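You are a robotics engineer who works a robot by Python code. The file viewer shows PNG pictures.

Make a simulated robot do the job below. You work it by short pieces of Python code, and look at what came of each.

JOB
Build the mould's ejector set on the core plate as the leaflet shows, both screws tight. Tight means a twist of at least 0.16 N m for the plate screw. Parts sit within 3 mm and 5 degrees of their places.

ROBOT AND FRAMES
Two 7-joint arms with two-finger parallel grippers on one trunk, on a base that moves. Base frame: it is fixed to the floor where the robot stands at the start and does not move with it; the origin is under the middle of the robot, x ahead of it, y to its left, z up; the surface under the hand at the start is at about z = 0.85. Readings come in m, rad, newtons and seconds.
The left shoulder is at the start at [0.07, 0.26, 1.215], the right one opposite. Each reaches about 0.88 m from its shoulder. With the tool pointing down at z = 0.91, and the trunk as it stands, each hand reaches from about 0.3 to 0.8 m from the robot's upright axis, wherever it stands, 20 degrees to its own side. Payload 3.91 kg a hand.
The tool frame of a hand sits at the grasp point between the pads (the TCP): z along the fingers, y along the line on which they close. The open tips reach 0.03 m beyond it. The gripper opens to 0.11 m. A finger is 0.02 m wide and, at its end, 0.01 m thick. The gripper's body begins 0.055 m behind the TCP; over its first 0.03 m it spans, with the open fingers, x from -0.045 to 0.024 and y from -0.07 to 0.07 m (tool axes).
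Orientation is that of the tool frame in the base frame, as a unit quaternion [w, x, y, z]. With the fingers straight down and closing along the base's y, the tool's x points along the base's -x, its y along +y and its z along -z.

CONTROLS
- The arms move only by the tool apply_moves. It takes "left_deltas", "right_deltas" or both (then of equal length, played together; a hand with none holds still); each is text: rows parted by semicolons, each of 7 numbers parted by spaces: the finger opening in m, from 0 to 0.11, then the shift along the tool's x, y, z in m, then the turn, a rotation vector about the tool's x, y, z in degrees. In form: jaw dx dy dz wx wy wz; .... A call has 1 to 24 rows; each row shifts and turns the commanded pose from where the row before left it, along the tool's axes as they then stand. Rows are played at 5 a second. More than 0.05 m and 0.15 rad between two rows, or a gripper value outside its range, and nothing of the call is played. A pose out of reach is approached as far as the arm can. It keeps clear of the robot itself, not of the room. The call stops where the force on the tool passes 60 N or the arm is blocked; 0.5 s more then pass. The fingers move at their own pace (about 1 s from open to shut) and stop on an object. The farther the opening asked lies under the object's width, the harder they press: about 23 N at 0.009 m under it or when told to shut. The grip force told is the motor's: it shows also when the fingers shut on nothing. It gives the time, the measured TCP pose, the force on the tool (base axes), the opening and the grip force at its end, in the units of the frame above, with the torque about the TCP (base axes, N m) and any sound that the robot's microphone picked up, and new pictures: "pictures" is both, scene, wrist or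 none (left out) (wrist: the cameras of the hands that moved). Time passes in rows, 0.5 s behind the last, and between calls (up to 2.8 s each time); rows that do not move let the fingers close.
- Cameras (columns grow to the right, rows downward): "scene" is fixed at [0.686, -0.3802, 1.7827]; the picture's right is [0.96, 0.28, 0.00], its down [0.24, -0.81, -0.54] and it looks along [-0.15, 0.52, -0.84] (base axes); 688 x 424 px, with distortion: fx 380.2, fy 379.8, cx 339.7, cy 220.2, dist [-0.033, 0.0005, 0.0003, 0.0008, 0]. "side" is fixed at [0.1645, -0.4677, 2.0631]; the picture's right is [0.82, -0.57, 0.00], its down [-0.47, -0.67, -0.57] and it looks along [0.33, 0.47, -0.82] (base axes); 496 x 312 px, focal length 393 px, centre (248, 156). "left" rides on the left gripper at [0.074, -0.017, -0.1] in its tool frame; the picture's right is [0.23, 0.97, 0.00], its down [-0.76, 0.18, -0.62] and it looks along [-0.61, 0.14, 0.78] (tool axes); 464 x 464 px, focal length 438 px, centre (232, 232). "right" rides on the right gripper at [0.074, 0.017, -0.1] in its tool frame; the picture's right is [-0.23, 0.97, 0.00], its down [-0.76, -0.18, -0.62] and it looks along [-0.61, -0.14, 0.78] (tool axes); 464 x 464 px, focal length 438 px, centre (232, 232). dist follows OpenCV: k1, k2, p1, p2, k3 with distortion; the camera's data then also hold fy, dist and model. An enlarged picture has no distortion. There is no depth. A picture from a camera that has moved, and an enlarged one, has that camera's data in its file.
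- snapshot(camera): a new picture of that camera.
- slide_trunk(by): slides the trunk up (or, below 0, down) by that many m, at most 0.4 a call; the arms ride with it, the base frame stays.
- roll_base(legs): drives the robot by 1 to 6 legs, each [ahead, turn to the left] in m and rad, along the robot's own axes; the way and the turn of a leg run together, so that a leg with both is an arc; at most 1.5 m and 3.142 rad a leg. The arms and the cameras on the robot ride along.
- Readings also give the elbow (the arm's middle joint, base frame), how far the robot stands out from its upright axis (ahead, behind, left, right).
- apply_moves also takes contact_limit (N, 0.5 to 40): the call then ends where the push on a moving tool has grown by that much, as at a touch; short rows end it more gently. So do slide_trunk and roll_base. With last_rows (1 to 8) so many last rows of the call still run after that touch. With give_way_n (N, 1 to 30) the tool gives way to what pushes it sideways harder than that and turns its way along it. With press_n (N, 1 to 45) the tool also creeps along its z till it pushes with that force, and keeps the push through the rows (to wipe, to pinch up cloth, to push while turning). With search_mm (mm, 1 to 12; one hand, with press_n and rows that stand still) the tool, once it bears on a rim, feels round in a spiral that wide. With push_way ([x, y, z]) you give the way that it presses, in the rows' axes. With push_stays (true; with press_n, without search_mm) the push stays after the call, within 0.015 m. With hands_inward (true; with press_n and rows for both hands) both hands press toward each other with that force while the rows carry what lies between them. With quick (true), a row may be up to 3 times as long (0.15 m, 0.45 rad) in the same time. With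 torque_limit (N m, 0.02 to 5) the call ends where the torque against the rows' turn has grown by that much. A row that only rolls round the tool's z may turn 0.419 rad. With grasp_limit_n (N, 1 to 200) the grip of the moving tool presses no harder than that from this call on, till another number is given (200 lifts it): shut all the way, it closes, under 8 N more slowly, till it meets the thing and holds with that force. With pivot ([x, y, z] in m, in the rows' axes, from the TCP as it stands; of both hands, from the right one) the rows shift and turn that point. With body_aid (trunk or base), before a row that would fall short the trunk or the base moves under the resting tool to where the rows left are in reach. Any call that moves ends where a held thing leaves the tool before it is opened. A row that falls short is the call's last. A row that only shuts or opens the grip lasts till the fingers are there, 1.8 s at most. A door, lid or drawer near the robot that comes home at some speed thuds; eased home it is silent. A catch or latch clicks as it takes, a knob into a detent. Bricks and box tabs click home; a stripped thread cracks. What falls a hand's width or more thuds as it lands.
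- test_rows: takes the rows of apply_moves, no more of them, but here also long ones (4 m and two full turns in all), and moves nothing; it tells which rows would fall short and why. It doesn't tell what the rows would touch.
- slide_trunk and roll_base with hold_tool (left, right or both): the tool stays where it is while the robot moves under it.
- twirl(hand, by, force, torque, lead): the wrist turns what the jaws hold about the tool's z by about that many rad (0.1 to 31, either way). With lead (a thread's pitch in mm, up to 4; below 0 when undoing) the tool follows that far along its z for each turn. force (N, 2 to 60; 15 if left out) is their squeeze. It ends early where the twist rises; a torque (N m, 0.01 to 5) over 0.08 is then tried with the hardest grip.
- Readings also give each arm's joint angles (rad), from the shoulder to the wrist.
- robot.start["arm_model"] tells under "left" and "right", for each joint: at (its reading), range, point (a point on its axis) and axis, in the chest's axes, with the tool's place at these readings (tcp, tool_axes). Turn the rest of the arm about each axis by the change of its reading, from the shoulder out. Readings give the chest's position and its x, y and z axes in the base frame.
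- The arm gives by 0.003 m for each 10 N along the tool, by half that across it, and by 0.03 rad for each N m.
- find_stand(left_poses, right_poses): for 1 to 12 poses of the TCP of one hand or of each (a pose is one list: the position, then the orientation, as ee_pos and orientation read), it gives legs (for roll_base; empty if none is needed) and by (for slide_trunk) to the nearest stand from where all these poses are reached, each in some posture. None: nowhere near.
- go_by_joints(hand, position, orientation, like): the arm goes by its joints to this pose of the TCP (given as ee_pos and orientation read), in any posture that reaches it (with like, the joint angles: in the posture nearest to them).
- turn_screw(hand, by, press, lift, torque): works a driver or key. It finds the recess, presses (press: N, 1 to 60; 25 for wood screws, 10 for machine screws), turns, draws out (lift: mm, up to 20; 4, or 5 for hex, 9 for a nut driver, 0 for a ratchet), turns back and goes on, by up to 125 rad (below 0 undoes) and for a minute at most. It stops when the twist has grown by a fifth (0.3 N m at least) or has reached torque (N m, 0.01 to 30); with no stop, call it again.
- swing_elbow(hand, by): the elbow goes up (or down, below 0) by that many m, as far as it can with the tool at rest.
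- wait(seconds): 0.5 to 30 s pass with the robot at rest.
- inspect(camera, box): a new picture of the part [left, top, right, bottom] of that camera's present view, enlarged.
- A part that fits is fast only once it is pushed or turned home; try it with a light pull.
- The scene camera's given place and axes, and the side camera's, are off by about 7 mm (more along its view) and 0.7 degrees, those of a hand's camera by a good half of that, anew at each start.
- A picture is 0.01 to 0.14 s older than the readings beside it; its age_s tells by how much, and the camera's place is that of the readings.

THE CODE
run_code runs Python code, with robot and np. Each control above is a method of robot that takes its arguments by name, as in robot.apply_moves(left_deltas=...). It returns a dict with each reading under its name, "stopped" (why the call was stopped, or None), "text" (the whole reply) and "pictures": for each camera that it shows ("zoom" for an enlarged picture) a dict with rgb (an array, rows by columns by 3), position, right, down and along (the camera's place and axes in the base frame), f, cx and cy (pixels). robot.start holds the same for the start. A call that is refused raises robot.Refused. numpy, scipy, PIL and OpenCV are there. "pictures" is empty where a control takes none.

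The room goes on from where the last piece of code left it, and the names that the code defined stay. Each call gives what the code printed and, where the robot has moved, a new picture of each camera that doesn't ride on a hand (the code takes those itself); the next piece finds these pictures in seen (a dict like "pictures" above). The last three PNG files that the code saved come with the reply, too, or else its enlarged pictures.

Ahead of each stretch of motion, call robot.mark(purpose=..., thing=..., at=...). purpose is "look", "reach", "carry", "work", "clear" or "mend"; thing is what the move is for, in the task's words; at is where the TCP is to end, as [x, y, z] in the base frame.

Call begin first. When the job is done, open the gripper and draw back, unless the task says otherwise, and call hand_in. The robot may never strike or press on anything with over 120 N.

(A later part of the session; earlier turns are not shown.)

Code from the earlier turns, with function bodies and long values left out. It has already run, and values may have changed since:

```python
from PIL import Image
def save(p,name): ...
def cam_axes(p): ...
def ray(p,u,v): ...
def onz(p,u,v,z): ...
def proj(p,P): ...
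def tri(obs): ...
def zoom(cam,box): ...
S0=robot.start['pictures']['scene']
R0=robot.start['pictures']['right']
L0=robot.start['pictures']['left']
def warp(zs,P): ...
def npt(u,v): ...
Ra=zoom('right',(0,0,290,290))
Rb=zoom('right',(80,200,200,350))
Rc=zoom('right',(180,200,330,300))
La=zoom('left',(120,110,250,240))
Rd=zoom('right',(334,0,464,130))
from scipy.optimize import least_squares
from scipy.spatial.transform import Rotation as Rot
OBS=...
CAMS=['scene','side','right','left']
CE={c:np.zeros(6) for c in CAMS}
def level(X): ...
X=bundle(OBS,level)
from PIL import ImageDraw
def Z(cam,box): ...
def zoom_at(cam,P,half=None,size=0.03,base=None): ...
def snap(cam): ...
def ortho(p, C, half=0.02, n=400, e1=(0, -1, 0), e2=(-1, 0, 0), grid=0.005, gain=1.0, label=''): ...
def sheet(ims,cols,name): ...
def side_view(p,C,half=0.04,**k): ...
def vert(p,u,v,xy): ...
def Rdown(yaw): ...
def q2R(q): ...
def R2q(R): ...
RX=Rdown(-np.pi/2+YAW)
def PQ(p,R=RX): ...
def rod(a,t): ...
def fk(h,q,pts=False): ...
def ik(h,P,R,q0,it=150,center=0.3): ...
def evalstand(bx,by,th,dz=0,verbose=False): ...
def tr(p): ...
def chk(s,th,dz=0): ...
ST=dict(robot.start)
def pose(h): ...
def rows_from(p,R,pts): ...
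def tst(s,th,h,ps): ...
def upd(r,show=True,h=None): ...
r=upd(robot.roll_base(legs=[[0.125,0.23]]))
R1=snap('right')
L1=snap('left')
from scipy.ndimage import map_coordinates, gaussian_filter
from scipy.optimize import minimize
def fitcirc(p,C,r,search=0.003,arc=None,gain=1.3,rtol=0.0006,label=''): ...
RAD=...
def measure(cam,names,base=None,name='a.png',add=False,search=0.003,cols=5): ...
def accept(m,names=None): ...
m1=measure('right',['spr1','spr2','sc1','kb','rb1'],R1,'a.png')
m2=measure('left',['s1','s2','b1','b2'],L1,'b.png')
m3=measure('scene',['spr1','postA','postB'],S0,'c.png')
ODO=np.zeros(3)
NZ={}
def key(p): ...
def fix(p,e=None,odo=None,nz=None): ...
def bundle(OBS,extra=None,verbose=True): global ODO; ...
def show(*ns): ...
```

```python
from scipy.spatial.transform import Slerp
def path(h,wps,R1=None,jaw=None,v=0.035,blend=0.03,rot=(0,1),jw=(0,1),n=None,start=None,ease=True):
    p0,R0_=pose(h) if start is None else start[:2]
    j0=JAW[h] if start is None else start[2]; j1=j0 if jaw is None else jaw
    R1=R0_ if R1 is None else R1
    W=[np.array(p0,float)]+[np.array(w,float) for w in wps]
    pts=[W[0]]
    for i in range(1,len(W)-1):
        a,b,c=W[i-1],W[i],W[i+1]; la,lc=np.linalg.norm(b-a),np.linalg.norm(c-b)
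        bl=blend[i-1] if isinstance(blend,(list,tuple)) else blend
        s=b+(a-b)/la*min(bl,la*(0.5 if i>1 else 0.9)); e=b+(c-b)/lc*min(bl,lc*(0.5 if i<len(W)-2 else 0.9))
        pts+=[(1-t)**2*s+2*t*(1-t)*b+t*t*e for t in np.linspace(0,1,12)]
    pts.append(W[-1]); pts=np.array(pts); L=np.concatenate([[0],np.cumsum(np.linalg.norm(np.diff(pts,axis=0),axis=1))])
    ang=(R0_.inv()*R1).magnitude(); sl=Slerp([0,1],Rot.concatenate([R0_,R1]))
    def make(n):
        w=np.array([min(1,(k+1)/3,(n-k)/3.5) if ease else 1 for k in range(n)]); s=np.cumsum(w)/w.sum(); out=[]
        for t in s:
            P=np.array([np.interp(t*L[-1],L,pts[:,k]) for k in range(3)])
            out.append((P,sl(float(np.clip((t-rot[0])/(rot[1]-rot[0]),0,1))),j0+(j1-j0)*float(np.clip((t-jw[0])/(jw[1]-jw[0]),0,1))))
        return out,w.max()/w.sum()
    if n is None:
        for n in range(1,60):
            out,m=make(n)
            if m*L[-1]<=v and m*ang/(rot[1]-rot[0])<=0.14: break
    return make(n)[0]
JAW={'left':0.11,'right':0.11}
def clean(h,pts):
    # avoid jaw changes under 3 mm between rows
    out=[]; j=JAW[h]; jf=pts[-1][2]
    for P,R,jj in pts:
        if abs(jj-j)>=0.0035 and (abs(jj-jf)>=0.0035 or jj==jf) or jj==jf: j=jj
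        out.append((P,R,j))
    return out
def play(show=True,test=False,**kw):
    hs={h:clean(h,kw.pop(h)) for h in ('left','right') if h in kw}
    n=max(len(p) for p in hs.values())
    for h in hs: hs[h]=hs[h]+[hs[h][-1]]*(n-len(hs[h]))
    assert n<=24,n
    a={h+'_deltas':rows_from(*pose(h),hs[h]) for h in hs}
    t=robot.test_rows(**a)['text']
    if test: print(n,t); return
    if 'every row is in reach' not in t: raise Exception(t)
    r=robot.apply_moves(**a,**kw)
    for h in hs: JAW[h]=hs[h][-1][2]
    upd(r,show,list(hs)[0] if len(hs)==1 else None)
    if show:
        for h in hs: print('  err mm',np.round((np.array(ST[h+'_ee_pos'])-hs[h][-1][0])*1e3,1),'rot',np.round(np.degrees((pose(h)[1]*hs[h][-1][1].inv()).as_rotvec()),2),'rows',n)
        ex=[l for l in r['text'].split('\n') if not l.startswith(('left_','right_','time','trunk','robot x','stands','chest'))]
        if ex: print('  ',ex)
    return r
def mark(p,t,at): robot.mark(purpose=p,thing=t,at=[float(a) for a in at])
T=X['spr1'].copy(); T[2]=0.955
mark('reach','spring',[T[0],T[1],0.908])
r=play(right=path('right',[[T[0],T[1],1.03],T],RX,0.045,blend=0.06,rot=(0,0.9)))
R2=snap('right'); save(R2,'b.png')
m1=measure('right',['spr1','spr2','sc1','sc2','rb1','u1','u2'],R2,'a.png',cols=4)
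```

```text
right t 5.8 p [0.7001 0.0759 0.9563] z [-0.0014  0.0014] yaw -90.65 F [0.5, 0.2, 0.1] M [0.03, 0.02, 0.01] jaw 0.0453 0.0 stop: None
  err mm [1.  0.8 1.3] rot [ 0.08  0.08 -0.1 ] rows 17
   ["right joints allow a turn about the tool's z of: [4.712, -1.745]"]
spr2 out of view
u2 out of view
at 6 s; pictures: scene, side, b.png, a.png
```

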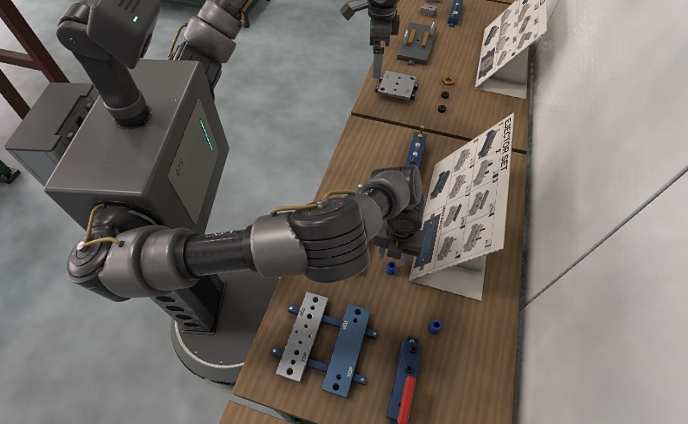

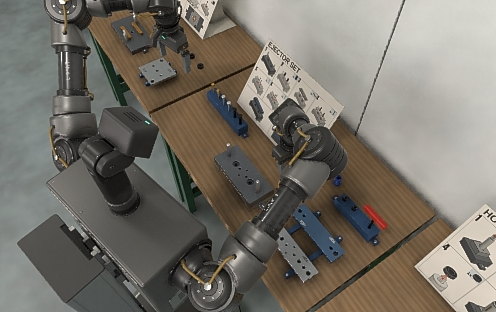

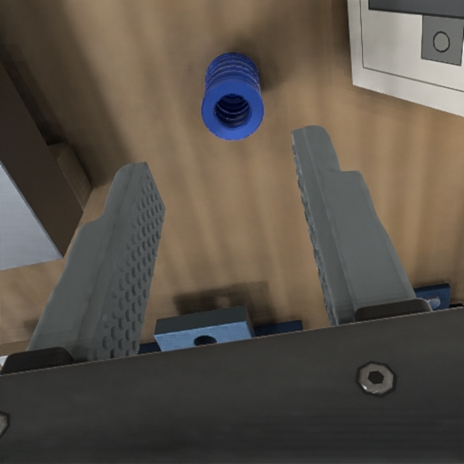

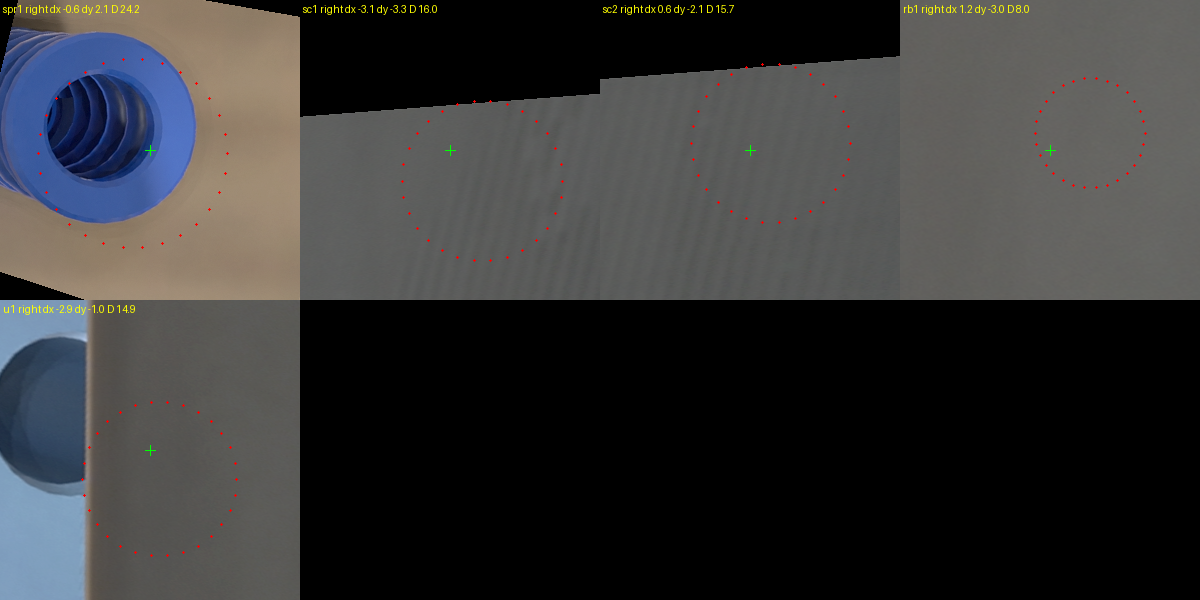

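```python
m1=measure('right',['spr1'],R2,'a.png',search=0.008)
Q1=Z('right',(140,270,280,410)); save(Q1,'b.png')
Q2=Z('right',(0,130,170,300)); save(Q2,'c.png')
print(proj(fix(Q1),X['u_pp']),proj(fix(Q1),X['u_mp']),proj(fix(Q1),X['u1']),proj(fix(Q2),X['c_pm']))
print({k:v for k,v in R2.items() if k!='rgb'})
p,R=pose('right'); print(p+R.apply([0.074,0.017,-0.1]))
```

```text
[345.47918031 203.25103436] [ 43.73624203 246.07232447] [209.98385872 270.29386179] [168.92400271 388.11028494]
{'position': array([0.7187, 0.1482, 1.0545]), 'right': array([ 0.9717, -0.2366, -0.001 ]), 'down': array([-0.1847, -0.7611,  0.6219]), 'along': array([-0.1479, -0.604 , -0.7832]), 'f': 438.2, 'cx': 232.0, 'cy': 232.0, 'age_s': 0.025, 'cam': 'right'}
[0.71807692 0.14956061 1.05637969]
at 6 s; pictures: a.png, b.png, c.png
```

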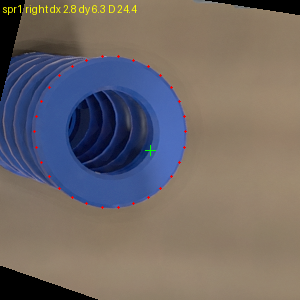

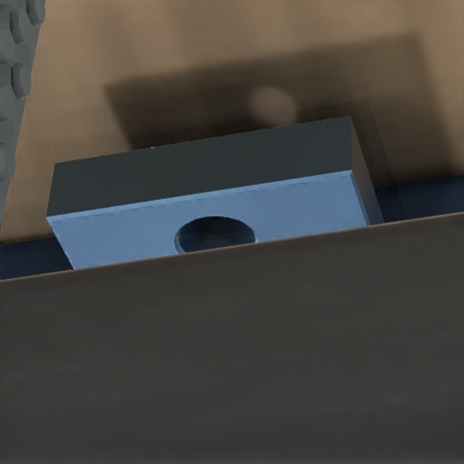

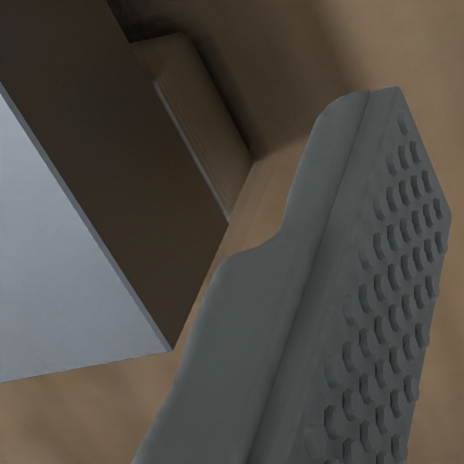

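```python
r=robot.snapshot(camera='right'); print(r['text'], r.keys())
def mount(pic,pos,quat):
    R=q2R(quat); return np.round(R.inv().apply(pic['position']-np.array(pos)),4), np.round(R.inv().apply(cam_axes(pic)),4).tolist()
print(mount(R0,robot.start['right_ee_pos'],robot.start['right_orientation']))
print(mount(R1,[0.6468, 0.0582, 1.182],[0.001, -0.114, 0.993, 0.0]))
print(mount(R2,ST['right_ee_pos'],ST['right_orientation']))
accept(m1)
OBS['u_pp'].append((Q1,351,171)); OBS['u_mp'].append((Q1,47,217)); OBS['c_pm'].append((Q2,174,351))
bundle(OBS,level); show('spr1','spr2','postA','postB','g1','g2','k1','b2')
```

```text
taken dict_keys(['stopped', 'text', 'taken', 'pictures'])
(array([ 0.0736,  0.0182, -0.0992]), [[-0.2267, 0.974, -0.0013], [-0.7613, -0.1781, -0.6234], [-0.6074, -0.1402, 0.7819]])
(array([ 0.0731,  0.0172, -0.1002]), [[-0.2257, 0.9742, -0.0016], [-0.7627, -0.1777, -0.6217], [-0.606, -0.1391, 0.7831]])
(array([ 0.0726,  0.0176, -0.0981]), [[-0.2256, 0.9743, -0.0007], [-0.7623, -0.177, -0.6227], [-0.6067, -0.1399, 0.7825]])
cost 43.7 odo [ 1.32 -0.54 -0.74]
scene [ 1.4 -3.3 -6.5] [ 0.01  0.19 -0.5 ]
side [-2.5 -3.1 -6.1] [ 0.   -0.18 -0.29]
right [0.2 1.6 0.6] [0.01 0.16 0.13]
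left [2.1 0.8 5. ] [-0.06  0.22  0.03]
nz [('r', [0.0, -0.1, 0.1, 0.2, 0.1, 0.1]), ('r', [0.0, 0.1, -0.1, -0.3, 0.2, -0.0]), ('l', [0.1, 0.0, 0.0, -0.1, 0.3, -0.0]), ('r', [-0.0, -0.0, 0.0, 0.1, -0.1, 0.0])]
[('r_c1', 'side', [-0.7, 2.6]), ('kr1', 'side', [1.2, -3.6])]
spr1 [0.7023 0.0772 0.8883]
spr2 [ 0.8391 -0.0463  0.8897]
postA [0.5678 0.2413 0.9746]
postB [0.5661 0.0624 0.9746]
g1 [ 0.5392 -0.0672  0.882 ]
g2 [ 0.5372 -0.2469  0.882 ]
k1 [0.6884 0.3498 0.9455]
b2 [0.6908 0.5486 0.9444]
at 6 s; pictures: none, as the robot has not moved
```

```python
F1=Z('right',(105,150,185,230)); F2=Z('right',(275,115,355,195))
sheet([F1['rgb'],F2['rgb']],2,'a.png')
G1=Z('left',(0,70,80,150)); G2=Z('left',(350,155,430,235))
sheet([G1['rgb'],G2['rgb']],2,'b.png')
def up(p,box,s=6):
    return np.array(Image.fromarray(p['rgb']).crop(box).resize(((box[2]-box[0])*s,(box[3]-box[1])*s),Image.BICUBIC))
sheet([up(Ra,(40,270,160,390),4),up(Rd,(200,344,320,464),4),up(R0,(380,95,460,175))],3,'c.png')
```

```text
at 6 s; pictures: a.png, b.png, c.png
```

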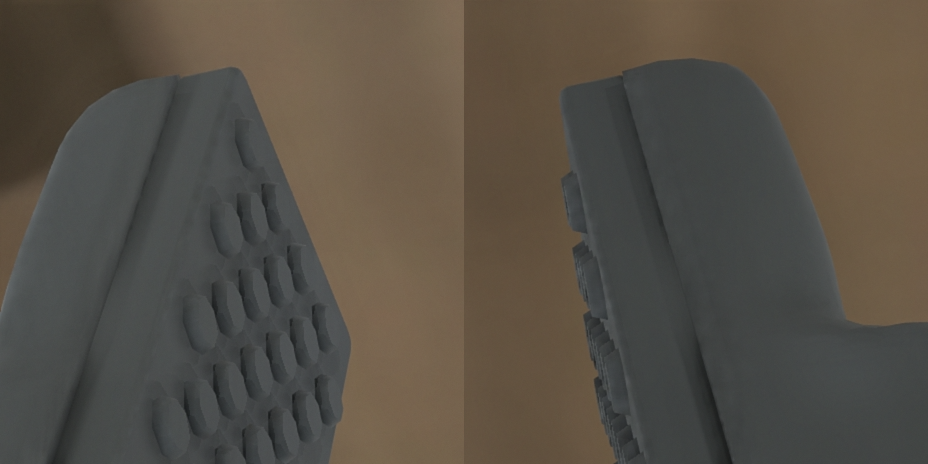

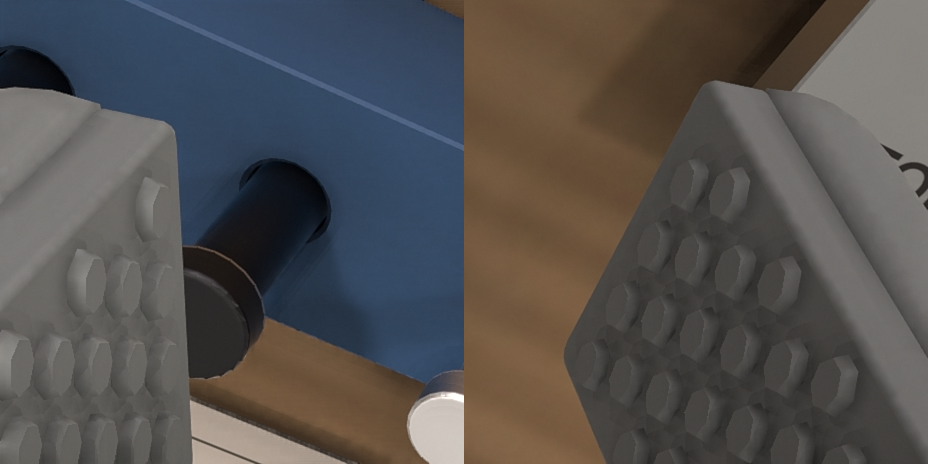

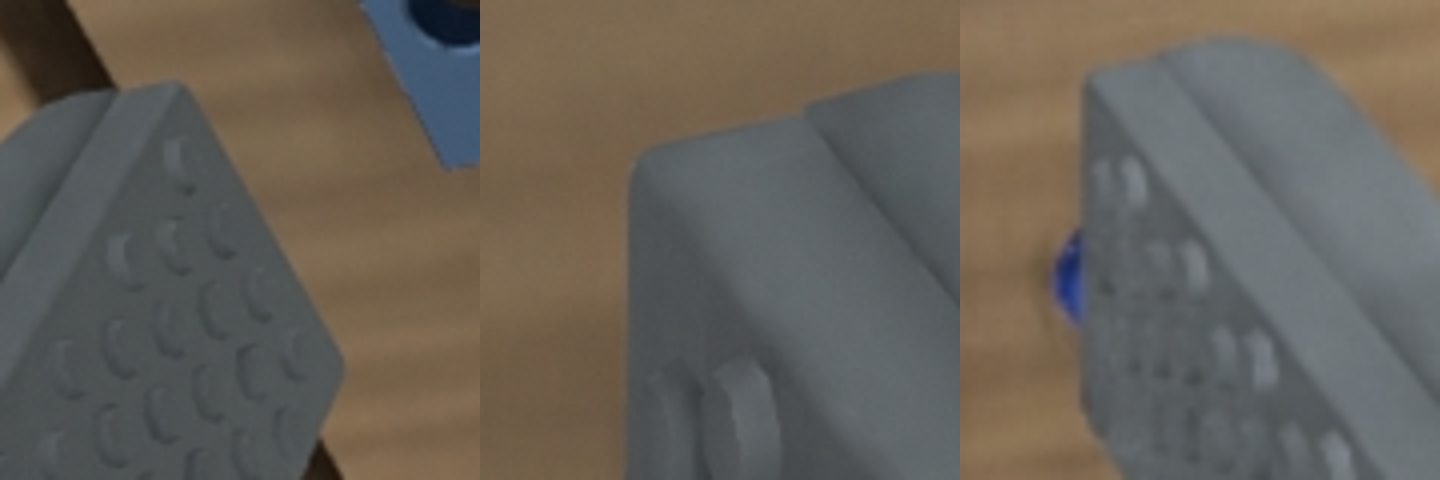

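```python
def nom(h):
    s=1 if h=='right' else -1
    al=np.array([-0.6069,-0.1409*s,0.7822]); al/=np.linalg.norm(al)
    rt=np.array([-0.2262*s,0.9741,0]); rt-=al*(rt@al); rt/=np.linalg.norm(rt)
    return np.array([0.0737,0.0171*s,-0.0997]),np.array([rt,np.cross(al,rt),al])
def nxy(p,u,v): return np.array([(u-p['cx'])/p['f'],(v-p['cy'])/p['f']])
FO=[('right',nxy(F1,239,65),1,-1,.0453),('right',nxy(F1,352,343),-1,-1,.0453),('right',nxy(F2,97,88),1,1,.0453),
('right',nxy(Ra,85.3,289.6),1,-1,.1102),('right',nxy(Ra,126.3,361.1),-1,-1,.1102),('right',nxy(Rd,237.1,382.3),1,1,.1102),('right',nxy(R0,399.8,162.9),-1,1,.1102),
('left',nxy(G1,175,123),1,-1,.1101),('left',nxy(G2,244,79),1,1,.1101),('left',nxy(G2,98,355),-1,1,.1101)]
FG=np.array([0.01,0.0005,0.03])
def toolcam(h,e=None):
    e=CE[h] if e is None else e; t,A=nom(h)
    return t+A.T@e[:3],(A.T@Rot.from_rotvec(e[3:]).as_matrix()).T
def fres(E,g):
    out=[]
    for h,xy,sx,sy,op in FO:
        t,A=toolcam(h,E[h]); c=A@(np.array([sx*g[0],sy*(op/2+g[1]),g[2]])-t); out+=list((c[:2]/c[2]-xy)*1000)
    return np.array(out+list((g-[0.01,0.0005,0.03])/[0.001,0.0005,0.0007]))
def bundle(OBS,extra=None,verbose=True):
    global ODO,FG
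    names=[n for n in OBS if len({key(o[0]) for o in OBS[n]})>1]
    X0=np.array([tri([(fix(p),u,v) for p,u,v in OBS[n]])[0] for n in names])
    pics={}
    for i,n in enumerate(names):
        for p,u,v in OBS[n]:
            d=pics.setdefault(key(p),dict(p=p,idx=[],xy=[],f=[],n=[]))
            o,dr=ray(p,u,v); c=cam_axes(p)@dr; d['idx'].append(i); d['xy'].append(c[:2]/c[2]); d['n'].append(n)
            dist=np.linalg.norm(X0[i]-o); d['f'].append(min(p['f'],dist/0.00012))
    hk=[k for k in pics if k[0] in('left','right')]
    sig={'scene':[.005,.005,.008]+[.008]*3,'side':[.005,.005,.008]+[.008]*3,'right':[.0025]*3+[.0045]*3,'left':[.0025]*3+[.0045]*3}
    nsig=np.array([.0005]*3+[.001]*3); n0=30+6*len(hk)
    def res(x,det=False):
        E={c:x[6*i:6*i+6] for i,c in enumerate(CAMS)}; odo=x[24:27]; N=dict(zip(hk,x[30:n0].reshape(-1,6))); Xs=x[n0:].reshape(-1,3); out=[]; dd=[]
        for k,d in pics.items():
            q=fix(d['p'],E[k[0]],odo,N.get(k)); c=(Xs[d['idx']]-q['position'])@cam_axes(q).T
            r=(c[:,:2]/c[:,2:]-np.array(d['xy']))*np.array(d['f'])[:,None]; out.append(r.ravel())
            if det: dd+=[(n,k[0],np.round(a,1).tolist()) for n,a in zip(d['n'],r) if np.abs(a).max()>2.5]
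        for c in CAMS: out.append(E[c]/np.array(sig[c]))
        out.append(odo/[.005,.005,.01]); out.append(fres(E,x[27:30]))
        for k in hk: out.append(N[k]/nsig)
        if extra: out.append(np.array(extra(dict(zip(names,Xs)))))
        return dd if det else np.concatenate(out)
    x0=np.concatenate([CE[c] for c in CAMS]+[ODO,FG]+[NZ.get(k,np.zeros(6)) for k in hk]+[X0.ravel()])
    s=least_squares(res,x0,x_scale=0.001,loss='soft_l1',f_scale=2,max_nfev=25)
    for i,c in enumerate(CAMS): CE[c]=s.x[6*i:6*i+6].copy()
    ODO=s.x[24:27].copy(); FG=s.x[27:30].copy()
    for k,v in zip(hk,s.x[30:n0].reshape(-1,6)): NZ[k]=v.copy()
    X.update(dict(zip(names,s.x[n0:].reshape(-1,3))))
    if verbose:
        print('cost',round(s.cost,1),'odo',np.round(ODO*1e3,2),'finger',np.round(FG*1e3,2),'fres',np.round(np.abs(fres(CE,FG)).max(),1))
        for c in CAMS: print(c,np.round(CE[c][:3]*1000,1),np.round(np.degrees(CE[c][3:]),2))
        print('nz',[(k[0][0],np.round(NZ[k]*1e3,1).tolist()) for k in hk][-5:])
        print(res(s.x,True))
print(np.round(fres(CE,FG),1))
bundle(OBS,level); show('spr1','spr2','postA','postB','g1','g2','k1','b2')
print(np.round(fres(CE,FG),1))
```

```text
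[ 20.2 -22.6  18.  -20.9   5.2 -20.   26.1 -23.4  24.3 -20.7  -2.7 -19.1
  -2.  -17.2  39.9  12.5   3.8   4.5   3.9   3.3   0.    0.    0. ]
cost 54.5 odo [ 0.75 -1.14 -0.39] finger [ 9.71  0.93 29.58] fres 1.0
scene [ 2.3 -0.4 -4.2] [ 0.07  0.27 -0.43]
side [-2.3 -2.9 -4.9] [-0.03 -0.16 -0.22]
right [ 2.5 -2.3  4.7] [-0.21 -0.01  0.15]
left [4.9 1.9 9.5] [0.16 0.14 0.05]
nz [('l', [-0.0, -0.1, -0.1, 0.1, -0.0, 0.2]), ('r', [0.1, 0.1, 0.1, -0.0, 0.0, 0.3]), ('r', [-0.3, -0.3, -0.3, 0.2, -0.1, 0.0]), ('l', [-0.0, -0.1, 0.1, 0.2, -0.0, 0.0]), ('r', [-0.5, 0.3, 0.1, -0.4, -0.8, -0.2])]
[('r_c1', 'side', [-0.7, 2.8]), ('kr1', 'side', [1.2, -3.5])]
spr1 [0.7038 0.0776 0.8833]
spr2 [ 0.8408 -0.0464  0.8849]
postA [0.5694 0.2427 0.9694]
postB [0.567  0.0629 0.9694]
g1 [ 0.5402 -0.0668  0.8766]
g2 [ 0.5379 -0.2469  0.8766]
k1 [0.6904 0.3518 0.9399]
b2 [0.6931 0.5517 0.9383]
[-0.5  0.  -0.7 -0.3 -0.4  0.   0.7 -0.1  1.   0.3 -0.1 -0.3  0.6  0.4
  0.   0.3 -0.2  0.1  0.3 -0.2 -0.3  0.9 -0.6]
at 6 s; pictures: none, as the robot has not moved
```

```python
def level2(X):
    out=level(X)
    for grp in (['k1','k2','s1','s2','b1','b2'],['spr1','spr2'],['sc1','sc2']):
        z=np.array([X[n][2] for n in grp]); out+=list((z-z.mean())/0.0004)
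    for a,b,d in (('postA','postB',.18),('g1','g2',.18),('u1','u2',.18)): out.append((np.linalg.norm(X[a]-X[b])-d)/0.0003)
    return out
bundle(OBS,level2); show('spr1','spr2','postA','postB','c_pp','g1','g2','u1','u2','k1','b2','r_c1','sc1','kr1')
print('table',vert(La,113,80,X['r_c1']),vert(Rc,227,144,X['kr1']))
T=X['spr1'].copy(); T[2]=X['spr1'][2]-0.016+0.0296
mark('reach','spring',T)
r=play(right=path('right',[[T[0],T[1],0.93],T],RX,0.045,v=0.015))
R3=snap('right'); save(R3,'b.png')
m1=measure('right',['spr1'],R3,'a.png',cols=4)
```

```text
cost 56.3 odo [ 0.68 -1.17 -0.1 ] finger [ 9.71  0.91 29.58] fres 0.9
scene [ 2.3 -0.1 -4.6] [ 0.09  0.27 -0.45]
side [-1.9 -2.7 -5.4] [-0.01 -0.18 -0.22]
right [ 2.4 -2.2  4.7] [-0.19  0.02  0.14]
left [4.8 1.8 9.5] [0.15 0.18 0.08]
nz [('l', [0.0, -0.1, -0.1, 0.1, 0.0, 0.3]), ('r', [0.0, 0.2, 0.1, -0.1, -0.0, 0.2]), ('r', [-0.5, -0.3, -0.3, 0.2, -0.1, -0.0]), ('l', [-0.1, -0.2, 0.1, 0.2, -0.1, 0.1]), ('r', [-0.4, 0.3, 0.2, -0.5, -0.7, -0.1])]
[('r_c1', 'side', [-0.8, 2.7]), ('kr1', 'side', [1.2, -3.5])]
spr1 [0.7037 0.0778 0.8838]
spr2 [ 0.8413 -0.0462  0.8841]
postA [0.5693 0.2429 0.9693]
postB [0.5669 0.0629 0.9693]
c_pp [0.6191 0.2669 0.9046]
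g1 [ 0.5402 -0.0668  0.8765]
g2 [ 0.538  -0.2468  0.8765]
u1 [ 0.6503 -0.0681  0.8782]
u2 [ 0.6479 -0.248   0.8782]
k1 [0.6904 0.352  0.9396]
b2 [0.6924 0.5516 0.9393]
r_c1 [0.6685 0.3321 0.8938]
sc1 [ 0.7951 -0.1249  0.9073]
kr1 [ 0.7732 -0.1047  0.8886]
table (np.float64(0.8502), np.float64(0.0001)) (np.float64(0.851), np.float64(0.0001))
right t 7.6 p [0.7029 0.0787 0.8953] z [0. 0.] yaw -90.65 F [-0.1, 0.5, 0.4] M [0.02, -0.04, 0.01] jaw 0.0453 0.0 stop: None
  err mm [-0.8  0.9 -2.1] rot [-0.   0.  -0.1] rows 7
   ["right joints allow a turn about the tool's z of: [4.712, -1.571]"]
at 8 s; pictures: scene, side, b.png, a.png
```

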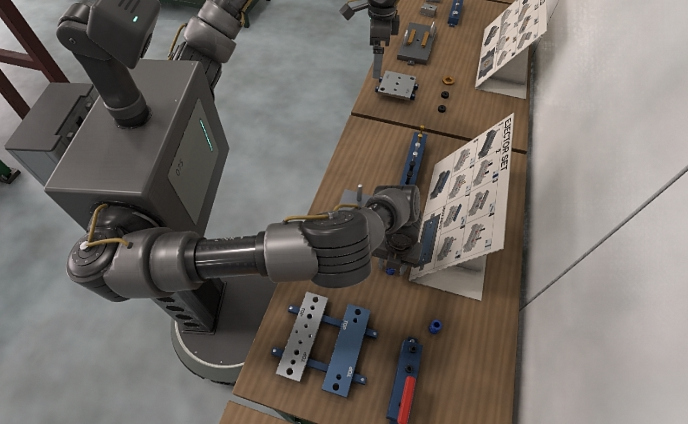

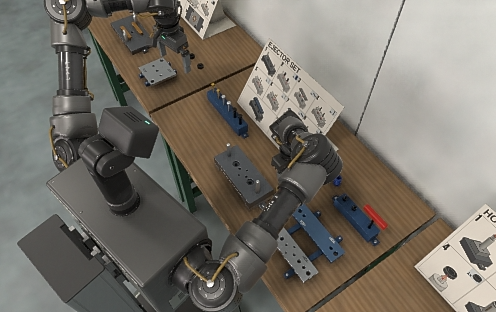

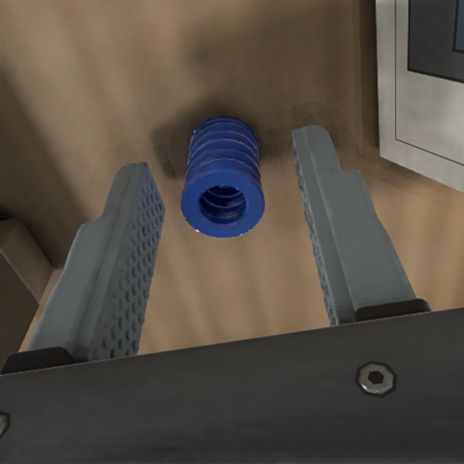

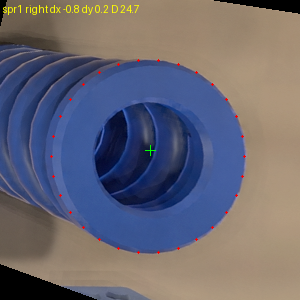

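```python
print(mount(R3,ST['right_ee_pos'],ST['right_orientation'])[0])
def fkpos(h):
    P,Rt,_=fk(h,np.array(ST[h+'_joint angles'])); return np.array(ST['chest position'])+np.array(ST['chest axes']).T@P
print(fkpos('right'),ST['right_ee_pos'],ST['chest position'])
accept(m1)
def jaw(h,j,n=1,show=True,**kw):
    r=robot.apply_moves(**{h+'_deltas':'; '.join(['%.4f 0 0 0 0 0 0'%j]*n)},**kw); JAW[h]=j; upd(r,show,h); return r
r=jaw('right',0.0,grasp_limit_n=15)
R4=snap('right'); save(R4,'b.png')
print(mount(R4,ST['right_ee_pos'],ST['right_orientation'])[0],R4['position'],R3['position'])
print(fkpos('right'),ST['right_ee_pos'],ST['chest position'])
m1=measure('right',['spr1'],R4,'a.png',cols=4)
```

```text
[ 0.0727  0.0175 -0.0986]
[0.70233167 0.07796045 0.89582413] [0.7029, 0.0787, 0.8953] [0.1218, 0.0144, 1.2145]
right t 8.7 p [0.7029 0.0786 0.8958] z [ 0.0014 -0.0014] yaw -90.65 F [0.5, 0.5, 0.7] M [0.0, -0.02, -0.01] jaw 0.0237 13.4 stop: None
[ 0.0727  0.0176 -0.0987] [0.7212 0.1512 0.9944] [0.7212 0.1512 0.9939]
[0.70170374 0.07861808 0.89585404] [0.7029, 0.0786, 0.8958] [0.1217, 0.0143, 1.2145]
at 9 s; pictures: scene, side, b.png, a.png
```

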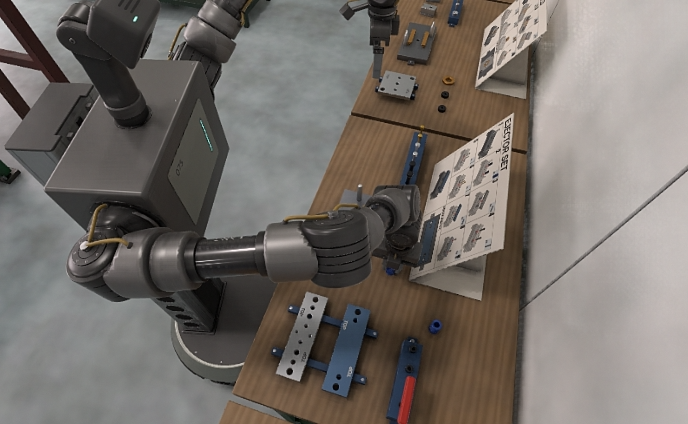

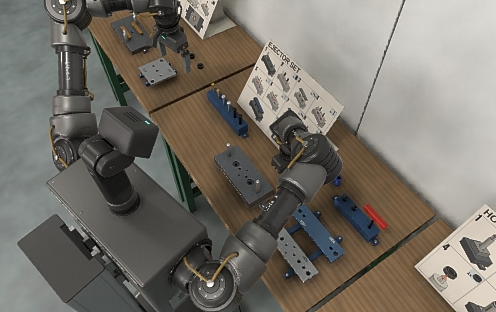

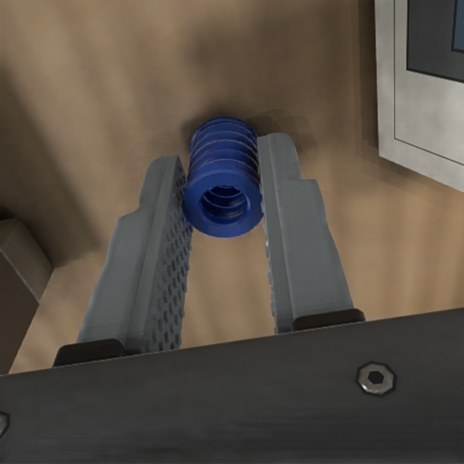

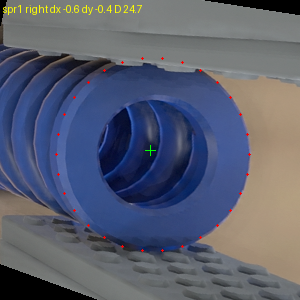

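```python
YAW=np.radians(-0.72); RX=Rdown(-np.pi/2+YAW)
def core(al,ac=0,z=None):
    c=(X['postA']+X['postB'])/2; u=X['postA']-X['postB']; u[2]=0; u/=np.linalg.norm(u); w=np.array([u[1],-u[0],0])
    P=c+al*u+ac*w; P[2]=X['c_pp'][2] if z is None else z; return P
def setcore():
    for n,al,ac,r in (('pkA',.045,0,.0137),('pkB',-.045,0,.0137),('hsA',.02,0,.0051),('hsB',-.02,0,.0051),('hbF',0,.017,.0041),('hbN',0,-.017,.0041)):
        if n not in OBS or len({key(o[0]) for o in OBS[n]})<2: X[n]=core(al,ac)
        RAD[n]=r
setcore()
def totool(h,pic,P):
    # base point measured in pic -> tool frame, through the calibrated mount
    q=fix(pic); c=cam_axes(q)@(np.array(P)-q['position']); t,A=toolcam(h); return t+A.T@c
held=totool('right',R4,m1['spr1'][3]); print('spring top in tool',np.round(held*1e3,1))
T=X['pkA'].copy(); T[2]=0.98
p,_=pose('right')
mark('carry','spring',[T[0],T[1],0.944])
r=play(right=path('right',[[p[0],p[1],0.99],[T[0],T[1],0.995],T],RX,v=0.03,blend=[0.05,0.02]))
R5=snap('right'); save(R5,'b.png')
m1=measure('right',['pkA','pkB','hsA','hsB','hbF','hbN','postA','postB'],R5,'a.png',cols=4)
```

```text
spring top in tool [-0.3 -0.  11. ]
right t 10.7 p [0.6557 0.1196 0.9923] z [0. 0.] yaw -90.65 F [-0.3, 1.2, -0.6] M [0.01, 0.01, 0.0] jaw 0.0124 0.0 stop: stopped in row 8 (right hand): the held thing left the tool; the commanded pose is now the measured one
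  err mm [ 87.  -78.3  12.3] rot [ 0.   -0.    0.07] rows 12
   ["right joints allow a turn about the tool's z of: [4.538, -1.92]", 'stopped in row 8 (right hand): the held thing left the tool; the commanded pose is now the measured one']
pkA out of view
hsA out of view
hbN out of view
postA out of view
at 11 s; pictures: scene, side, b.png, a.png
```

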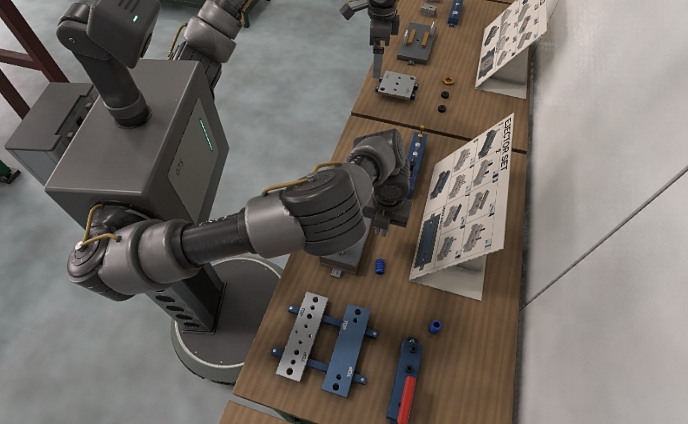

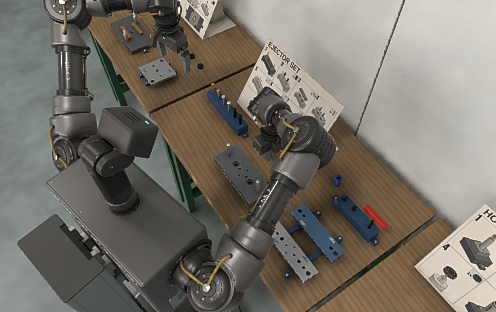

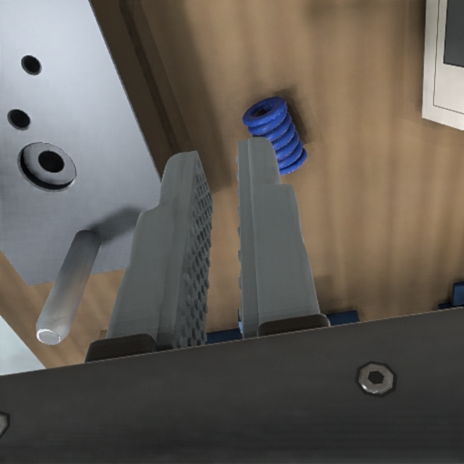

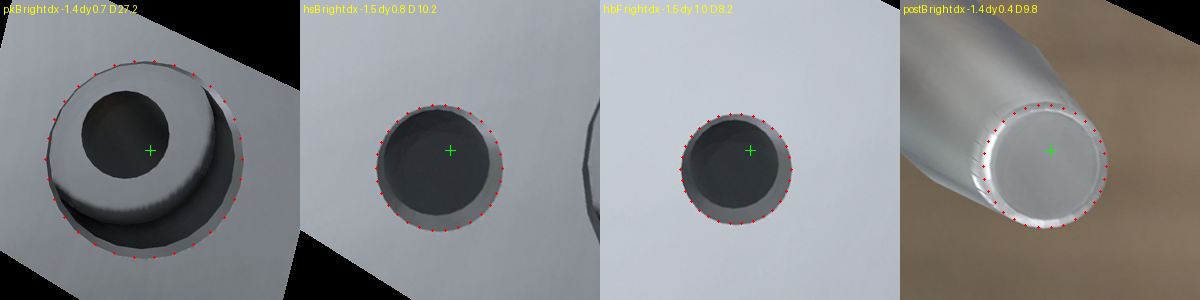

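```python
print(r['text'])
accept(m1,['pkB','hsB','hbF','postB'])
Sa=Z('scene',(350,247,410,284)); save(Sa,'a.png')
Rs=Z('right',(225,85,325,185)); save(Rs,'b.png')
sheet([ortho(Sa,[0.68,0.07,0.8635],half=0.04,n=500),ortho(Rs,[0.68,0.07,0.8635],half=0.04,n=500)],2,'c.png')
pp=path('right',[[0.7029,0.0786,0.99],[T[0],T[1],0.995],T],RX,v=0.03,blend=[0.05,0.02],start=(np.array([0.7029,0.0786,0.8958]),RX,0.0))
print(rows_from(np.array([0.7029,0.0786,0.8958]),RX,clean('right',pp)))
```

```text
time: 10.7
left_ee_pos: [0.5336, 0.4971, 1.2003]
left_orientation: [-0.001, -0.114, 0.993, 0.001]
left_force: [0.6, -0.5, -0.4]
left_moment: [0.02, 0.03, 0.01]
left_opening: 0.1101
left_finger_force: 0.1
left_joint angles: [2.482, 0.649, -2.299, 1.625, -1.461, 0.675, 2.32]
left_elbow: [0.2881, 0.5352, 1.4549]
right_ee_pos: [0.6557, 0.1196, 0.9923]
right_orientation: [0.0, 0.711, 0.703, 0.0]
right_force: [-0.3, 1.2, -0.6]
right_moment: [0.01, 0.01, 0.0]
right_opening: 0.0124
right_finger_force: 0.0
right_joint angles: [1.951, -0.047, -2.091, 1.463, -1.072, 0.433, -1.381]
right_elbow: [0.5879, -0.0992, 1.3438]
right joints allow a turn about the tool's z of: [4.538, -1.92]
trunk travel left (down, up): [-0.725, 0.215]
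robot x, y, heading: [0.1209, 0.0136, 0.226]
stands out: [0.604, 0.284, 0.553, 0.326]
chest position: [0.1244, 0.0129, 1.2149]
chest axes: [[0.9738, 0.2273, -0.0009], [-0.2273, 0.9738, 0.0015], [0.0012, -0.0013, 1.0]]
stopped in row 8 (right hand): the held thing left the tool; the commanded pose is now the measured one
0.0000 0.00000 0.00000 -0.00907 0.000 0.000 0.000; 0.0000 0.00000 0.00000 -0.01813 0.000 0.000 0.000; 0.0000 0.00042 -0.00049 -0.02717 0.000 0.000 0.000; 0.0000 0.00627 -0.00723 -0.02508 0.000 0.000 0.000; 0.0000 0.01496 -0.01726 -0.01390 0.000 0.000 0.000; 0.0000 0.01769 -0.02042 -0.00252 0.000 0.000 0.000; 0.0000 0.01781 -0.02055 -0.00076 0.000 0.000 0.000; 0.0000 0.01781 -0.02055 -0.00076 0.000 0.000 0.000; 0.0000 0.01781 -0.02055 -0.00076 0.000 0.000 0.000; 0.0000 0.01526 -0.01761 -0.00034 0.000 0.000 0.000; 0.0000 0.00869 -0.01003 0.00672 0.000 0.000 0.000; 0.0000 0.00090 -0.00104 0.00756 0.000 0.000 0.000
at 11 s; pictures: a.png, b.png, c.png
```

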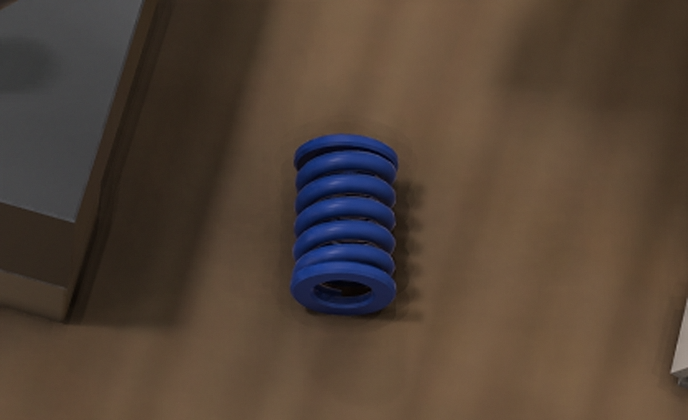

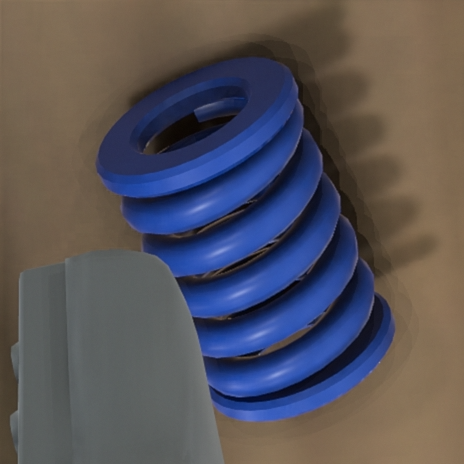

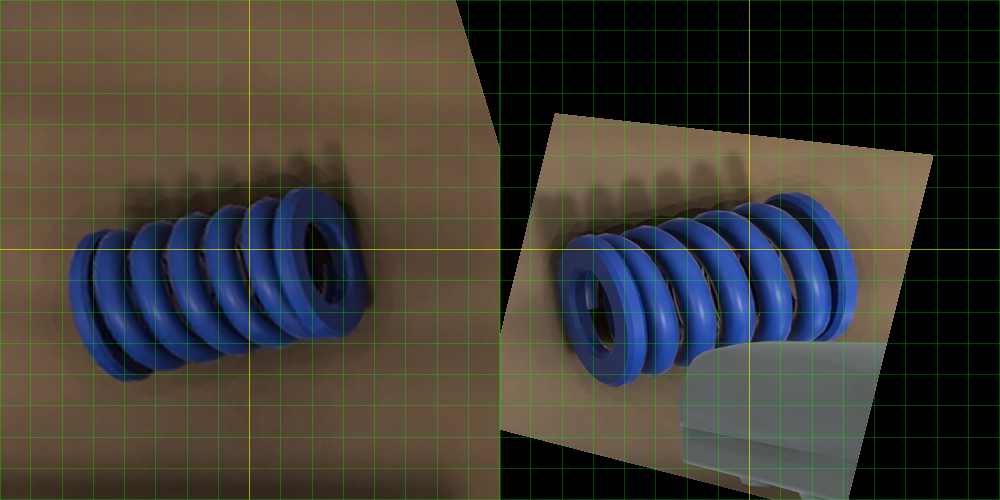

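```python
bundle(OBS,level2); setcore(); show('postA','postB','pkA','pkB','c_pp','spr2')
def frame(zt,yt):
    zt=np.array(zt,float); zt/=np.linalg.norm(zt); yt=np.array(yt,float); yt-=zt*(yt@zt); yt/=np.linalg.norm(yt)
    return Rot.from_matrix(np.array([np.cross(yt,zt),yt,zt]).T)
ph=np.radians(11.8); a=np.array([-np.sin(ph),np.cos(ph),0]); w=np.array([np.cos(ph),np.sin(ph),0]); ez=np.array([0,0,1.])
AL=np.radians(33)
Rpick=frame(-a*np.sin(AL)-ez*np.cos(AL),w); print(np.round(Rpick.as_matrix(),2))
Etop=np.array([0.6712,0.0935,0.863]); G=Etop-0.010*a
Ppick=G-Rpick.apply([0,0,0.024])
def Rplace(az):
    f=np.array([np.cos(az),np.sin(az),0]); return frame(f*np.cos(AL)-ez*np.sin(AL),[f[1],-f[0],0])
for az in (30,45,55):
    Rp=Rplace(np.radians(az)); Gp=X['pkA']+[0,0,0.019]; Pp=Gp-Rp.apply([0,0,0.024])
    pts=[(Ppick-Rpick.apply([0,0,0.04]),Rpick,.04),(Ppick,Rpick,.04),(Ppick+[0,0,0.11],Rpick,.04),(Pp+[0,0,0.08],Rp,.04),(Pp,Rp,.04)]
    print(az,np.round(Pp,3),robot.test_rows(right_deltas=rows_from(*pose('right'),pts))['text'])
    ch=np.array(ST['chest position']); Rc_=np.array(ST['chest axes'])
    for P,R,_ in (pts[1],pts[-1]):
        q,e,mg=ik('right',Rc_@(P-ch),Rc_@R.as_matrix(),ST['right_joint angles'],it=60); J=fk('right',q)[2]
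        print('  ',np.round(q,2),round(e,4),round(mg,2),[np.round(Rc_.T@J[i][0]+ch,2).tolist() for i in (3,4,5)])
```

```text
cost 57.8 odo [ 0.32 -0.94 -0.52] finger [ 9.71  0.93 29.59] fres 0.9
scene [ 2.4 -0.4 -4.5] [ 0.09  0.25 -0.45]
side [-1.9 -2.7 -5.2] [-0.01 -0.19 -0.22]
right [ 2.3 -2.1  4.7] [-0.14  0.04  0.14]
left [4.7 1.9 9.5] [0.17 0.2  0.09]
nz [('r', [0.4, 0.1, 0.1, -0.1, 0.3, -0.1]), ('r', [-1.1, -0.3, -0.3, 0.2, -0.4, 0.1]), ('l', [0.0, -0.2, 0.1, 0.3, 0.0, 0.1]), ('r', [-0.3, 0.1, 0.1, -0.2, -0.5, -0.0]), ('r', [0.2, -0.1, -0.0, 0.0, 0.1, 0.0])]
[('r_c1', 'side', [-0.8, 2.7]), ('kr1', 'side', [1.2, -3.5])]
postA [0.5688 0.2433 0.9696]
postB [0.5663 0.0633 0.9696]
pkA [0.5682 0.1983 0.9048]
pkB [0.5669 0.1083 0.9048]
c_pp [0.6186 0.2672 0.9048]
spr2 [ 0.8406 -0.0458  0.8841]
[[-0.17  0.98  0.11]
 [ 0.82  0.2  -0.53]
 [-0.54 -0.   -0.84]]
30 [0.551 0.188 0.937] right hand would fall short: row 1, 2, 3, 4, 5 (row 1: joint 2, 5 at its end (1 is at the shoulder); short by 0.021 m and 0.175 rad; another posture of the arm reaches the last pose; with body_aid the robot looks for a place from which the rows are in reach)
   [ 1.6  -0.4  -2.52  0.78 -1.47  0.54 -1.96] 0.0684 0.0 [[0.55, 0.01, 1.2], [0.65, 0.19, 1.09], [0.69, 0.15, 1.04]]
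   [ 1.8  -0.4  -2.26  2.01 -1.47 -0.89  1.  ] 0.0766 0.0 [[0.54, 0.02, 1.27], [0.41, 0.12, 1.1], [0.45, 0.09, 1.04]]
45 [0.554 0.184 0.937] right hand would fall short: row 1, 2, 3 (row 1: joint 2, 5 at its end (1 is at the shoulder); short by 0.021 m and 0.175 rad; another posture of the arm reaches the last pose; with body_aid the robot looks for a place from which the rows are in reach)
   [ 1.6  -0.4  -2.52  0.78 -1.47  0.54 -1.96] 0.0684 0.0 [[0.55, 0.01, 1.2], [0.65, 0.19, 1.09], [0.69, 0.15, 1.04]]
   [ 1.61 -0.15 -2.03  2.09 -1.29 -1.18  0.17] 0.0 0.18 [[0.59, -0.06, 1.22], [0.44, 0.09, 1.12], [0.44, 0.07, 1.04]]
55 [0.557 0.182 0.937] right hand would fall short: row 1, 2, 3 (row 1: joint 2, 5 at its end (1 is at the shoulder); short by 0.021 m and 0.175 rad; another posture of the arm reaches the last pose; with body_aid the robot looks for a place from which the rows are in reach)
   [ 1.6  -0.4  -2.52  0.78 -1.47  0.54 -1.96] 0.0684 0.0 [[0.55, 0.01, 1.2], [0.65, 0.19, 1.09], [0.69, 0.15, 1.04]]
   [ 1.19  0.26 -1.62  2.13 -0.64 -1.16 -1.2 ] 0.0 0.38 [[0.6, -0.21, 1.07], [0.51, 0.0, 1.08], [0.47, 0.05, 1.04]]
at 11 s; pictures: scene, side
```

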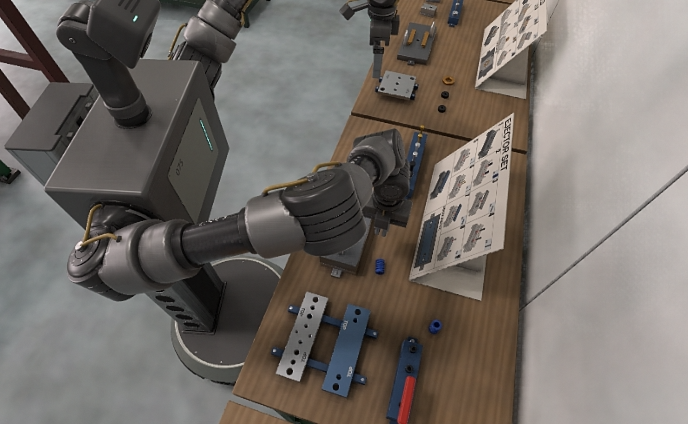

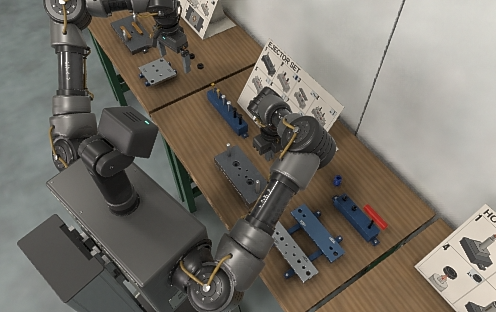

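```python
AL=np.radians(50); ZG=0.0252
Rpick=frame(a*np.sin(AL)-ez*np.cos(AL),w); print(np.round(Rpick.as_matrix(),2))
Etop=np.array([0.6778,0.0585,0.863]); G=Etop+0.0135*a
Ppick=G-Rpick.apply([0,0,ZG])
dn=Rpick.inv().apply(a)  # spring's downward axis in the tool
def Rplace(az):
    f=np.array([np.cos(az),np.sin(az),0]); return frame(f*np.cos(AL)-ez*np.sin(AL),[-f[1],f[0],0])
for az in (-20,0,15):
  for pk in ('pkA','pkB'):
    Rp=Rplace(np.radians(az)); Gp=X[pk]+[0,0,0.015]; Pp=Gp-Rp.apply([0,0,ZG])
    pts=[(Ppick-Rpick.apply([0,0,0.04]),Rpick,.04),(Ppick,Rpick,.04),(Ppick+[0,0,0.11],Rpick,.04),(Pp+[0,0,0.08],Rp,.04),(Pp,Rp,.04)]
    print(az,pk,np.round(Rp.apply(dn),2),np.round(Pp,3),robot.test_rows(right_deltas=rows_from(*pose('right'),pts))['text'])
    for P,R,_ in (pts[1],pts[-1]):
        q,e,mg=ik('right',Rc_@(P-ch),Rc_@R.as_matrix(),ST['right_joint angles'],it=60); J=fk('right',q)[2]
        print('  ',np.round(q,2),round(e,4),round(mg,2),[np.round(Rc_.T@J[i][0]+ch,2).tolist() for i in (3,4,5)])
```

```text
[[-0.13  0.98 -0.16]
 [ 0.63  0.2   0.75]
 [ 0.77  0.   -0.64]]
-20 pkA [ 0.  0. -1.] [0.553 0.204 0.939] right hand would fall short: row 4, 5 (row 4: joint 2 at its end (1 is at the shoulder); short by 0.031 m and 0.279 rad; the last pose is in reach with the trunk moved by 0.15 m; with body_aid the robot looks for a place from which the rows are in reach)
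   [ 1.31  0.62 -1.7   1.59 -0.57  0.28 -2.14] 0.0 0.86 [[0.6, -0.34, 1.13], [0.7, -0.14, 1.06], [0.71, -0.09, 1.0]]
   [ 1.82 -0.4  -2.1   1.46 -1.47 -0.06 -2.07] 0.1171 0.0 [[0.53, 0.02, 1.28], [0.49, 0.22, 1.17], [0.53, 0.2, 1.1]]
-20 pkB [ 0.  0. -1.] [0.552 0.114 0.939] right hand would fall short: row 4, 5 (row 4: the arm would meet the robot's body; short by 0.015 m and 0.192 rad; the last pose is in reach with the trunk moved by 0.15 m; with body_aid the robot looks for a place from which the rows are in reach)
   [ 1.31  0.62 -1.7   1.59 -0.57  0.28 -2.14] 0.0 0.86 [[0.6, -0.34, 1.13], [0.7, -0.14, 1.06], [0.71, -0.09, 1.0]]
   [ 1.89 -0.4  -2.13  1.85 -1.47 -0.1  -1.83] 0.0411 0.0 [[0.53, 0.02, 1.3], [0.43, 0.17, 1.15], [0.47, 0.14, 1.09]]
0 pkA [ 0.  0. -1.] [0.552 0.198 0.939] right hand would fall short: row 4, 5 (row 4: the arm would meet the robot's body; short by 0.015 m and 0.14 rad; the last pose is in reach with the trunk moved by 0.05 m; with body_aid the robot looks for a place from which the rows are in reach)
   [ 1.31  0.62 -1.7   1.59 -0.57  0.28 -2.14] 0.0 0.86 [[0.6, -0.34, 1.13], [0.7, -0.14, 1.06], [0.71, -0.09, 1.0]]
   [ 1.81 -0.4  -2.04  1.68 -1.47 -0.31 -2.24] 0.0597 0.0 [[0.53, 0.02, 1.28], [0.44, 0.2, 1.16], [0.47, 0.18, 1.09]]
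0 pkB [ 0.  0. -1.] [0.551 0.108 0.939] every row is in reach
   [ 1.31  0.62 -1.7   1.59 -0.57  0.28 -2.14] 0.0 0.86 [[0.6, -0.34, 1.13], [0.7, -0.14, 1.06], [0.71, -0.09, 1.0]]
   [ 1.89 -0.4  -2.12  2.05 -1.47 -0.36 -1.98] 0.0089 0.0 [[0.53, 0.02, 1.3], [0.4, 0.13, 1.15], [0.43, 0.11, 1.09]]
15 pkA [ 0.  0. -1.] [0.553 0.194 0.939] every row is in reach
   [ 1.31  0.62 -1.7   1.59 -0.57  0.28 -2.14] 0.0 0.86 [[0.6, -0.34, 1.13], [0.7, -0.14, 1.06], [0.71, -0.09, 1.0]]
   [ 1.81 -0.4  -2.03  1.83 -1.42 -0.48 -2.42] 0.0126 0.0 [[0.53, 0.02, 1.28], [0.41, 0.18, 1.16], [0.44, 0.16, 1.09]]
15 pkB [ 0.  0. -1.] [0.551 0.104 0.939] every row is in reach
   [ 1.31  0.62 -1.7   1.59 -0.57  0.28 -2.14] 0.0 0.86 [[0.6, -0.34, 1.13], [0.7, -0.14, 1.06], [0.71, -0.09, 1.0]]
   [ 1.93 -0.37 -2.18  2.18 -1.34 -0.55 -2.15] 0.0 0.03 [[0.53, 0.01, 1.32], [0.4, 0.1, 1.15], [0.43, 0.07, 1.08]]
at 11 s; pictures: scene, side
```

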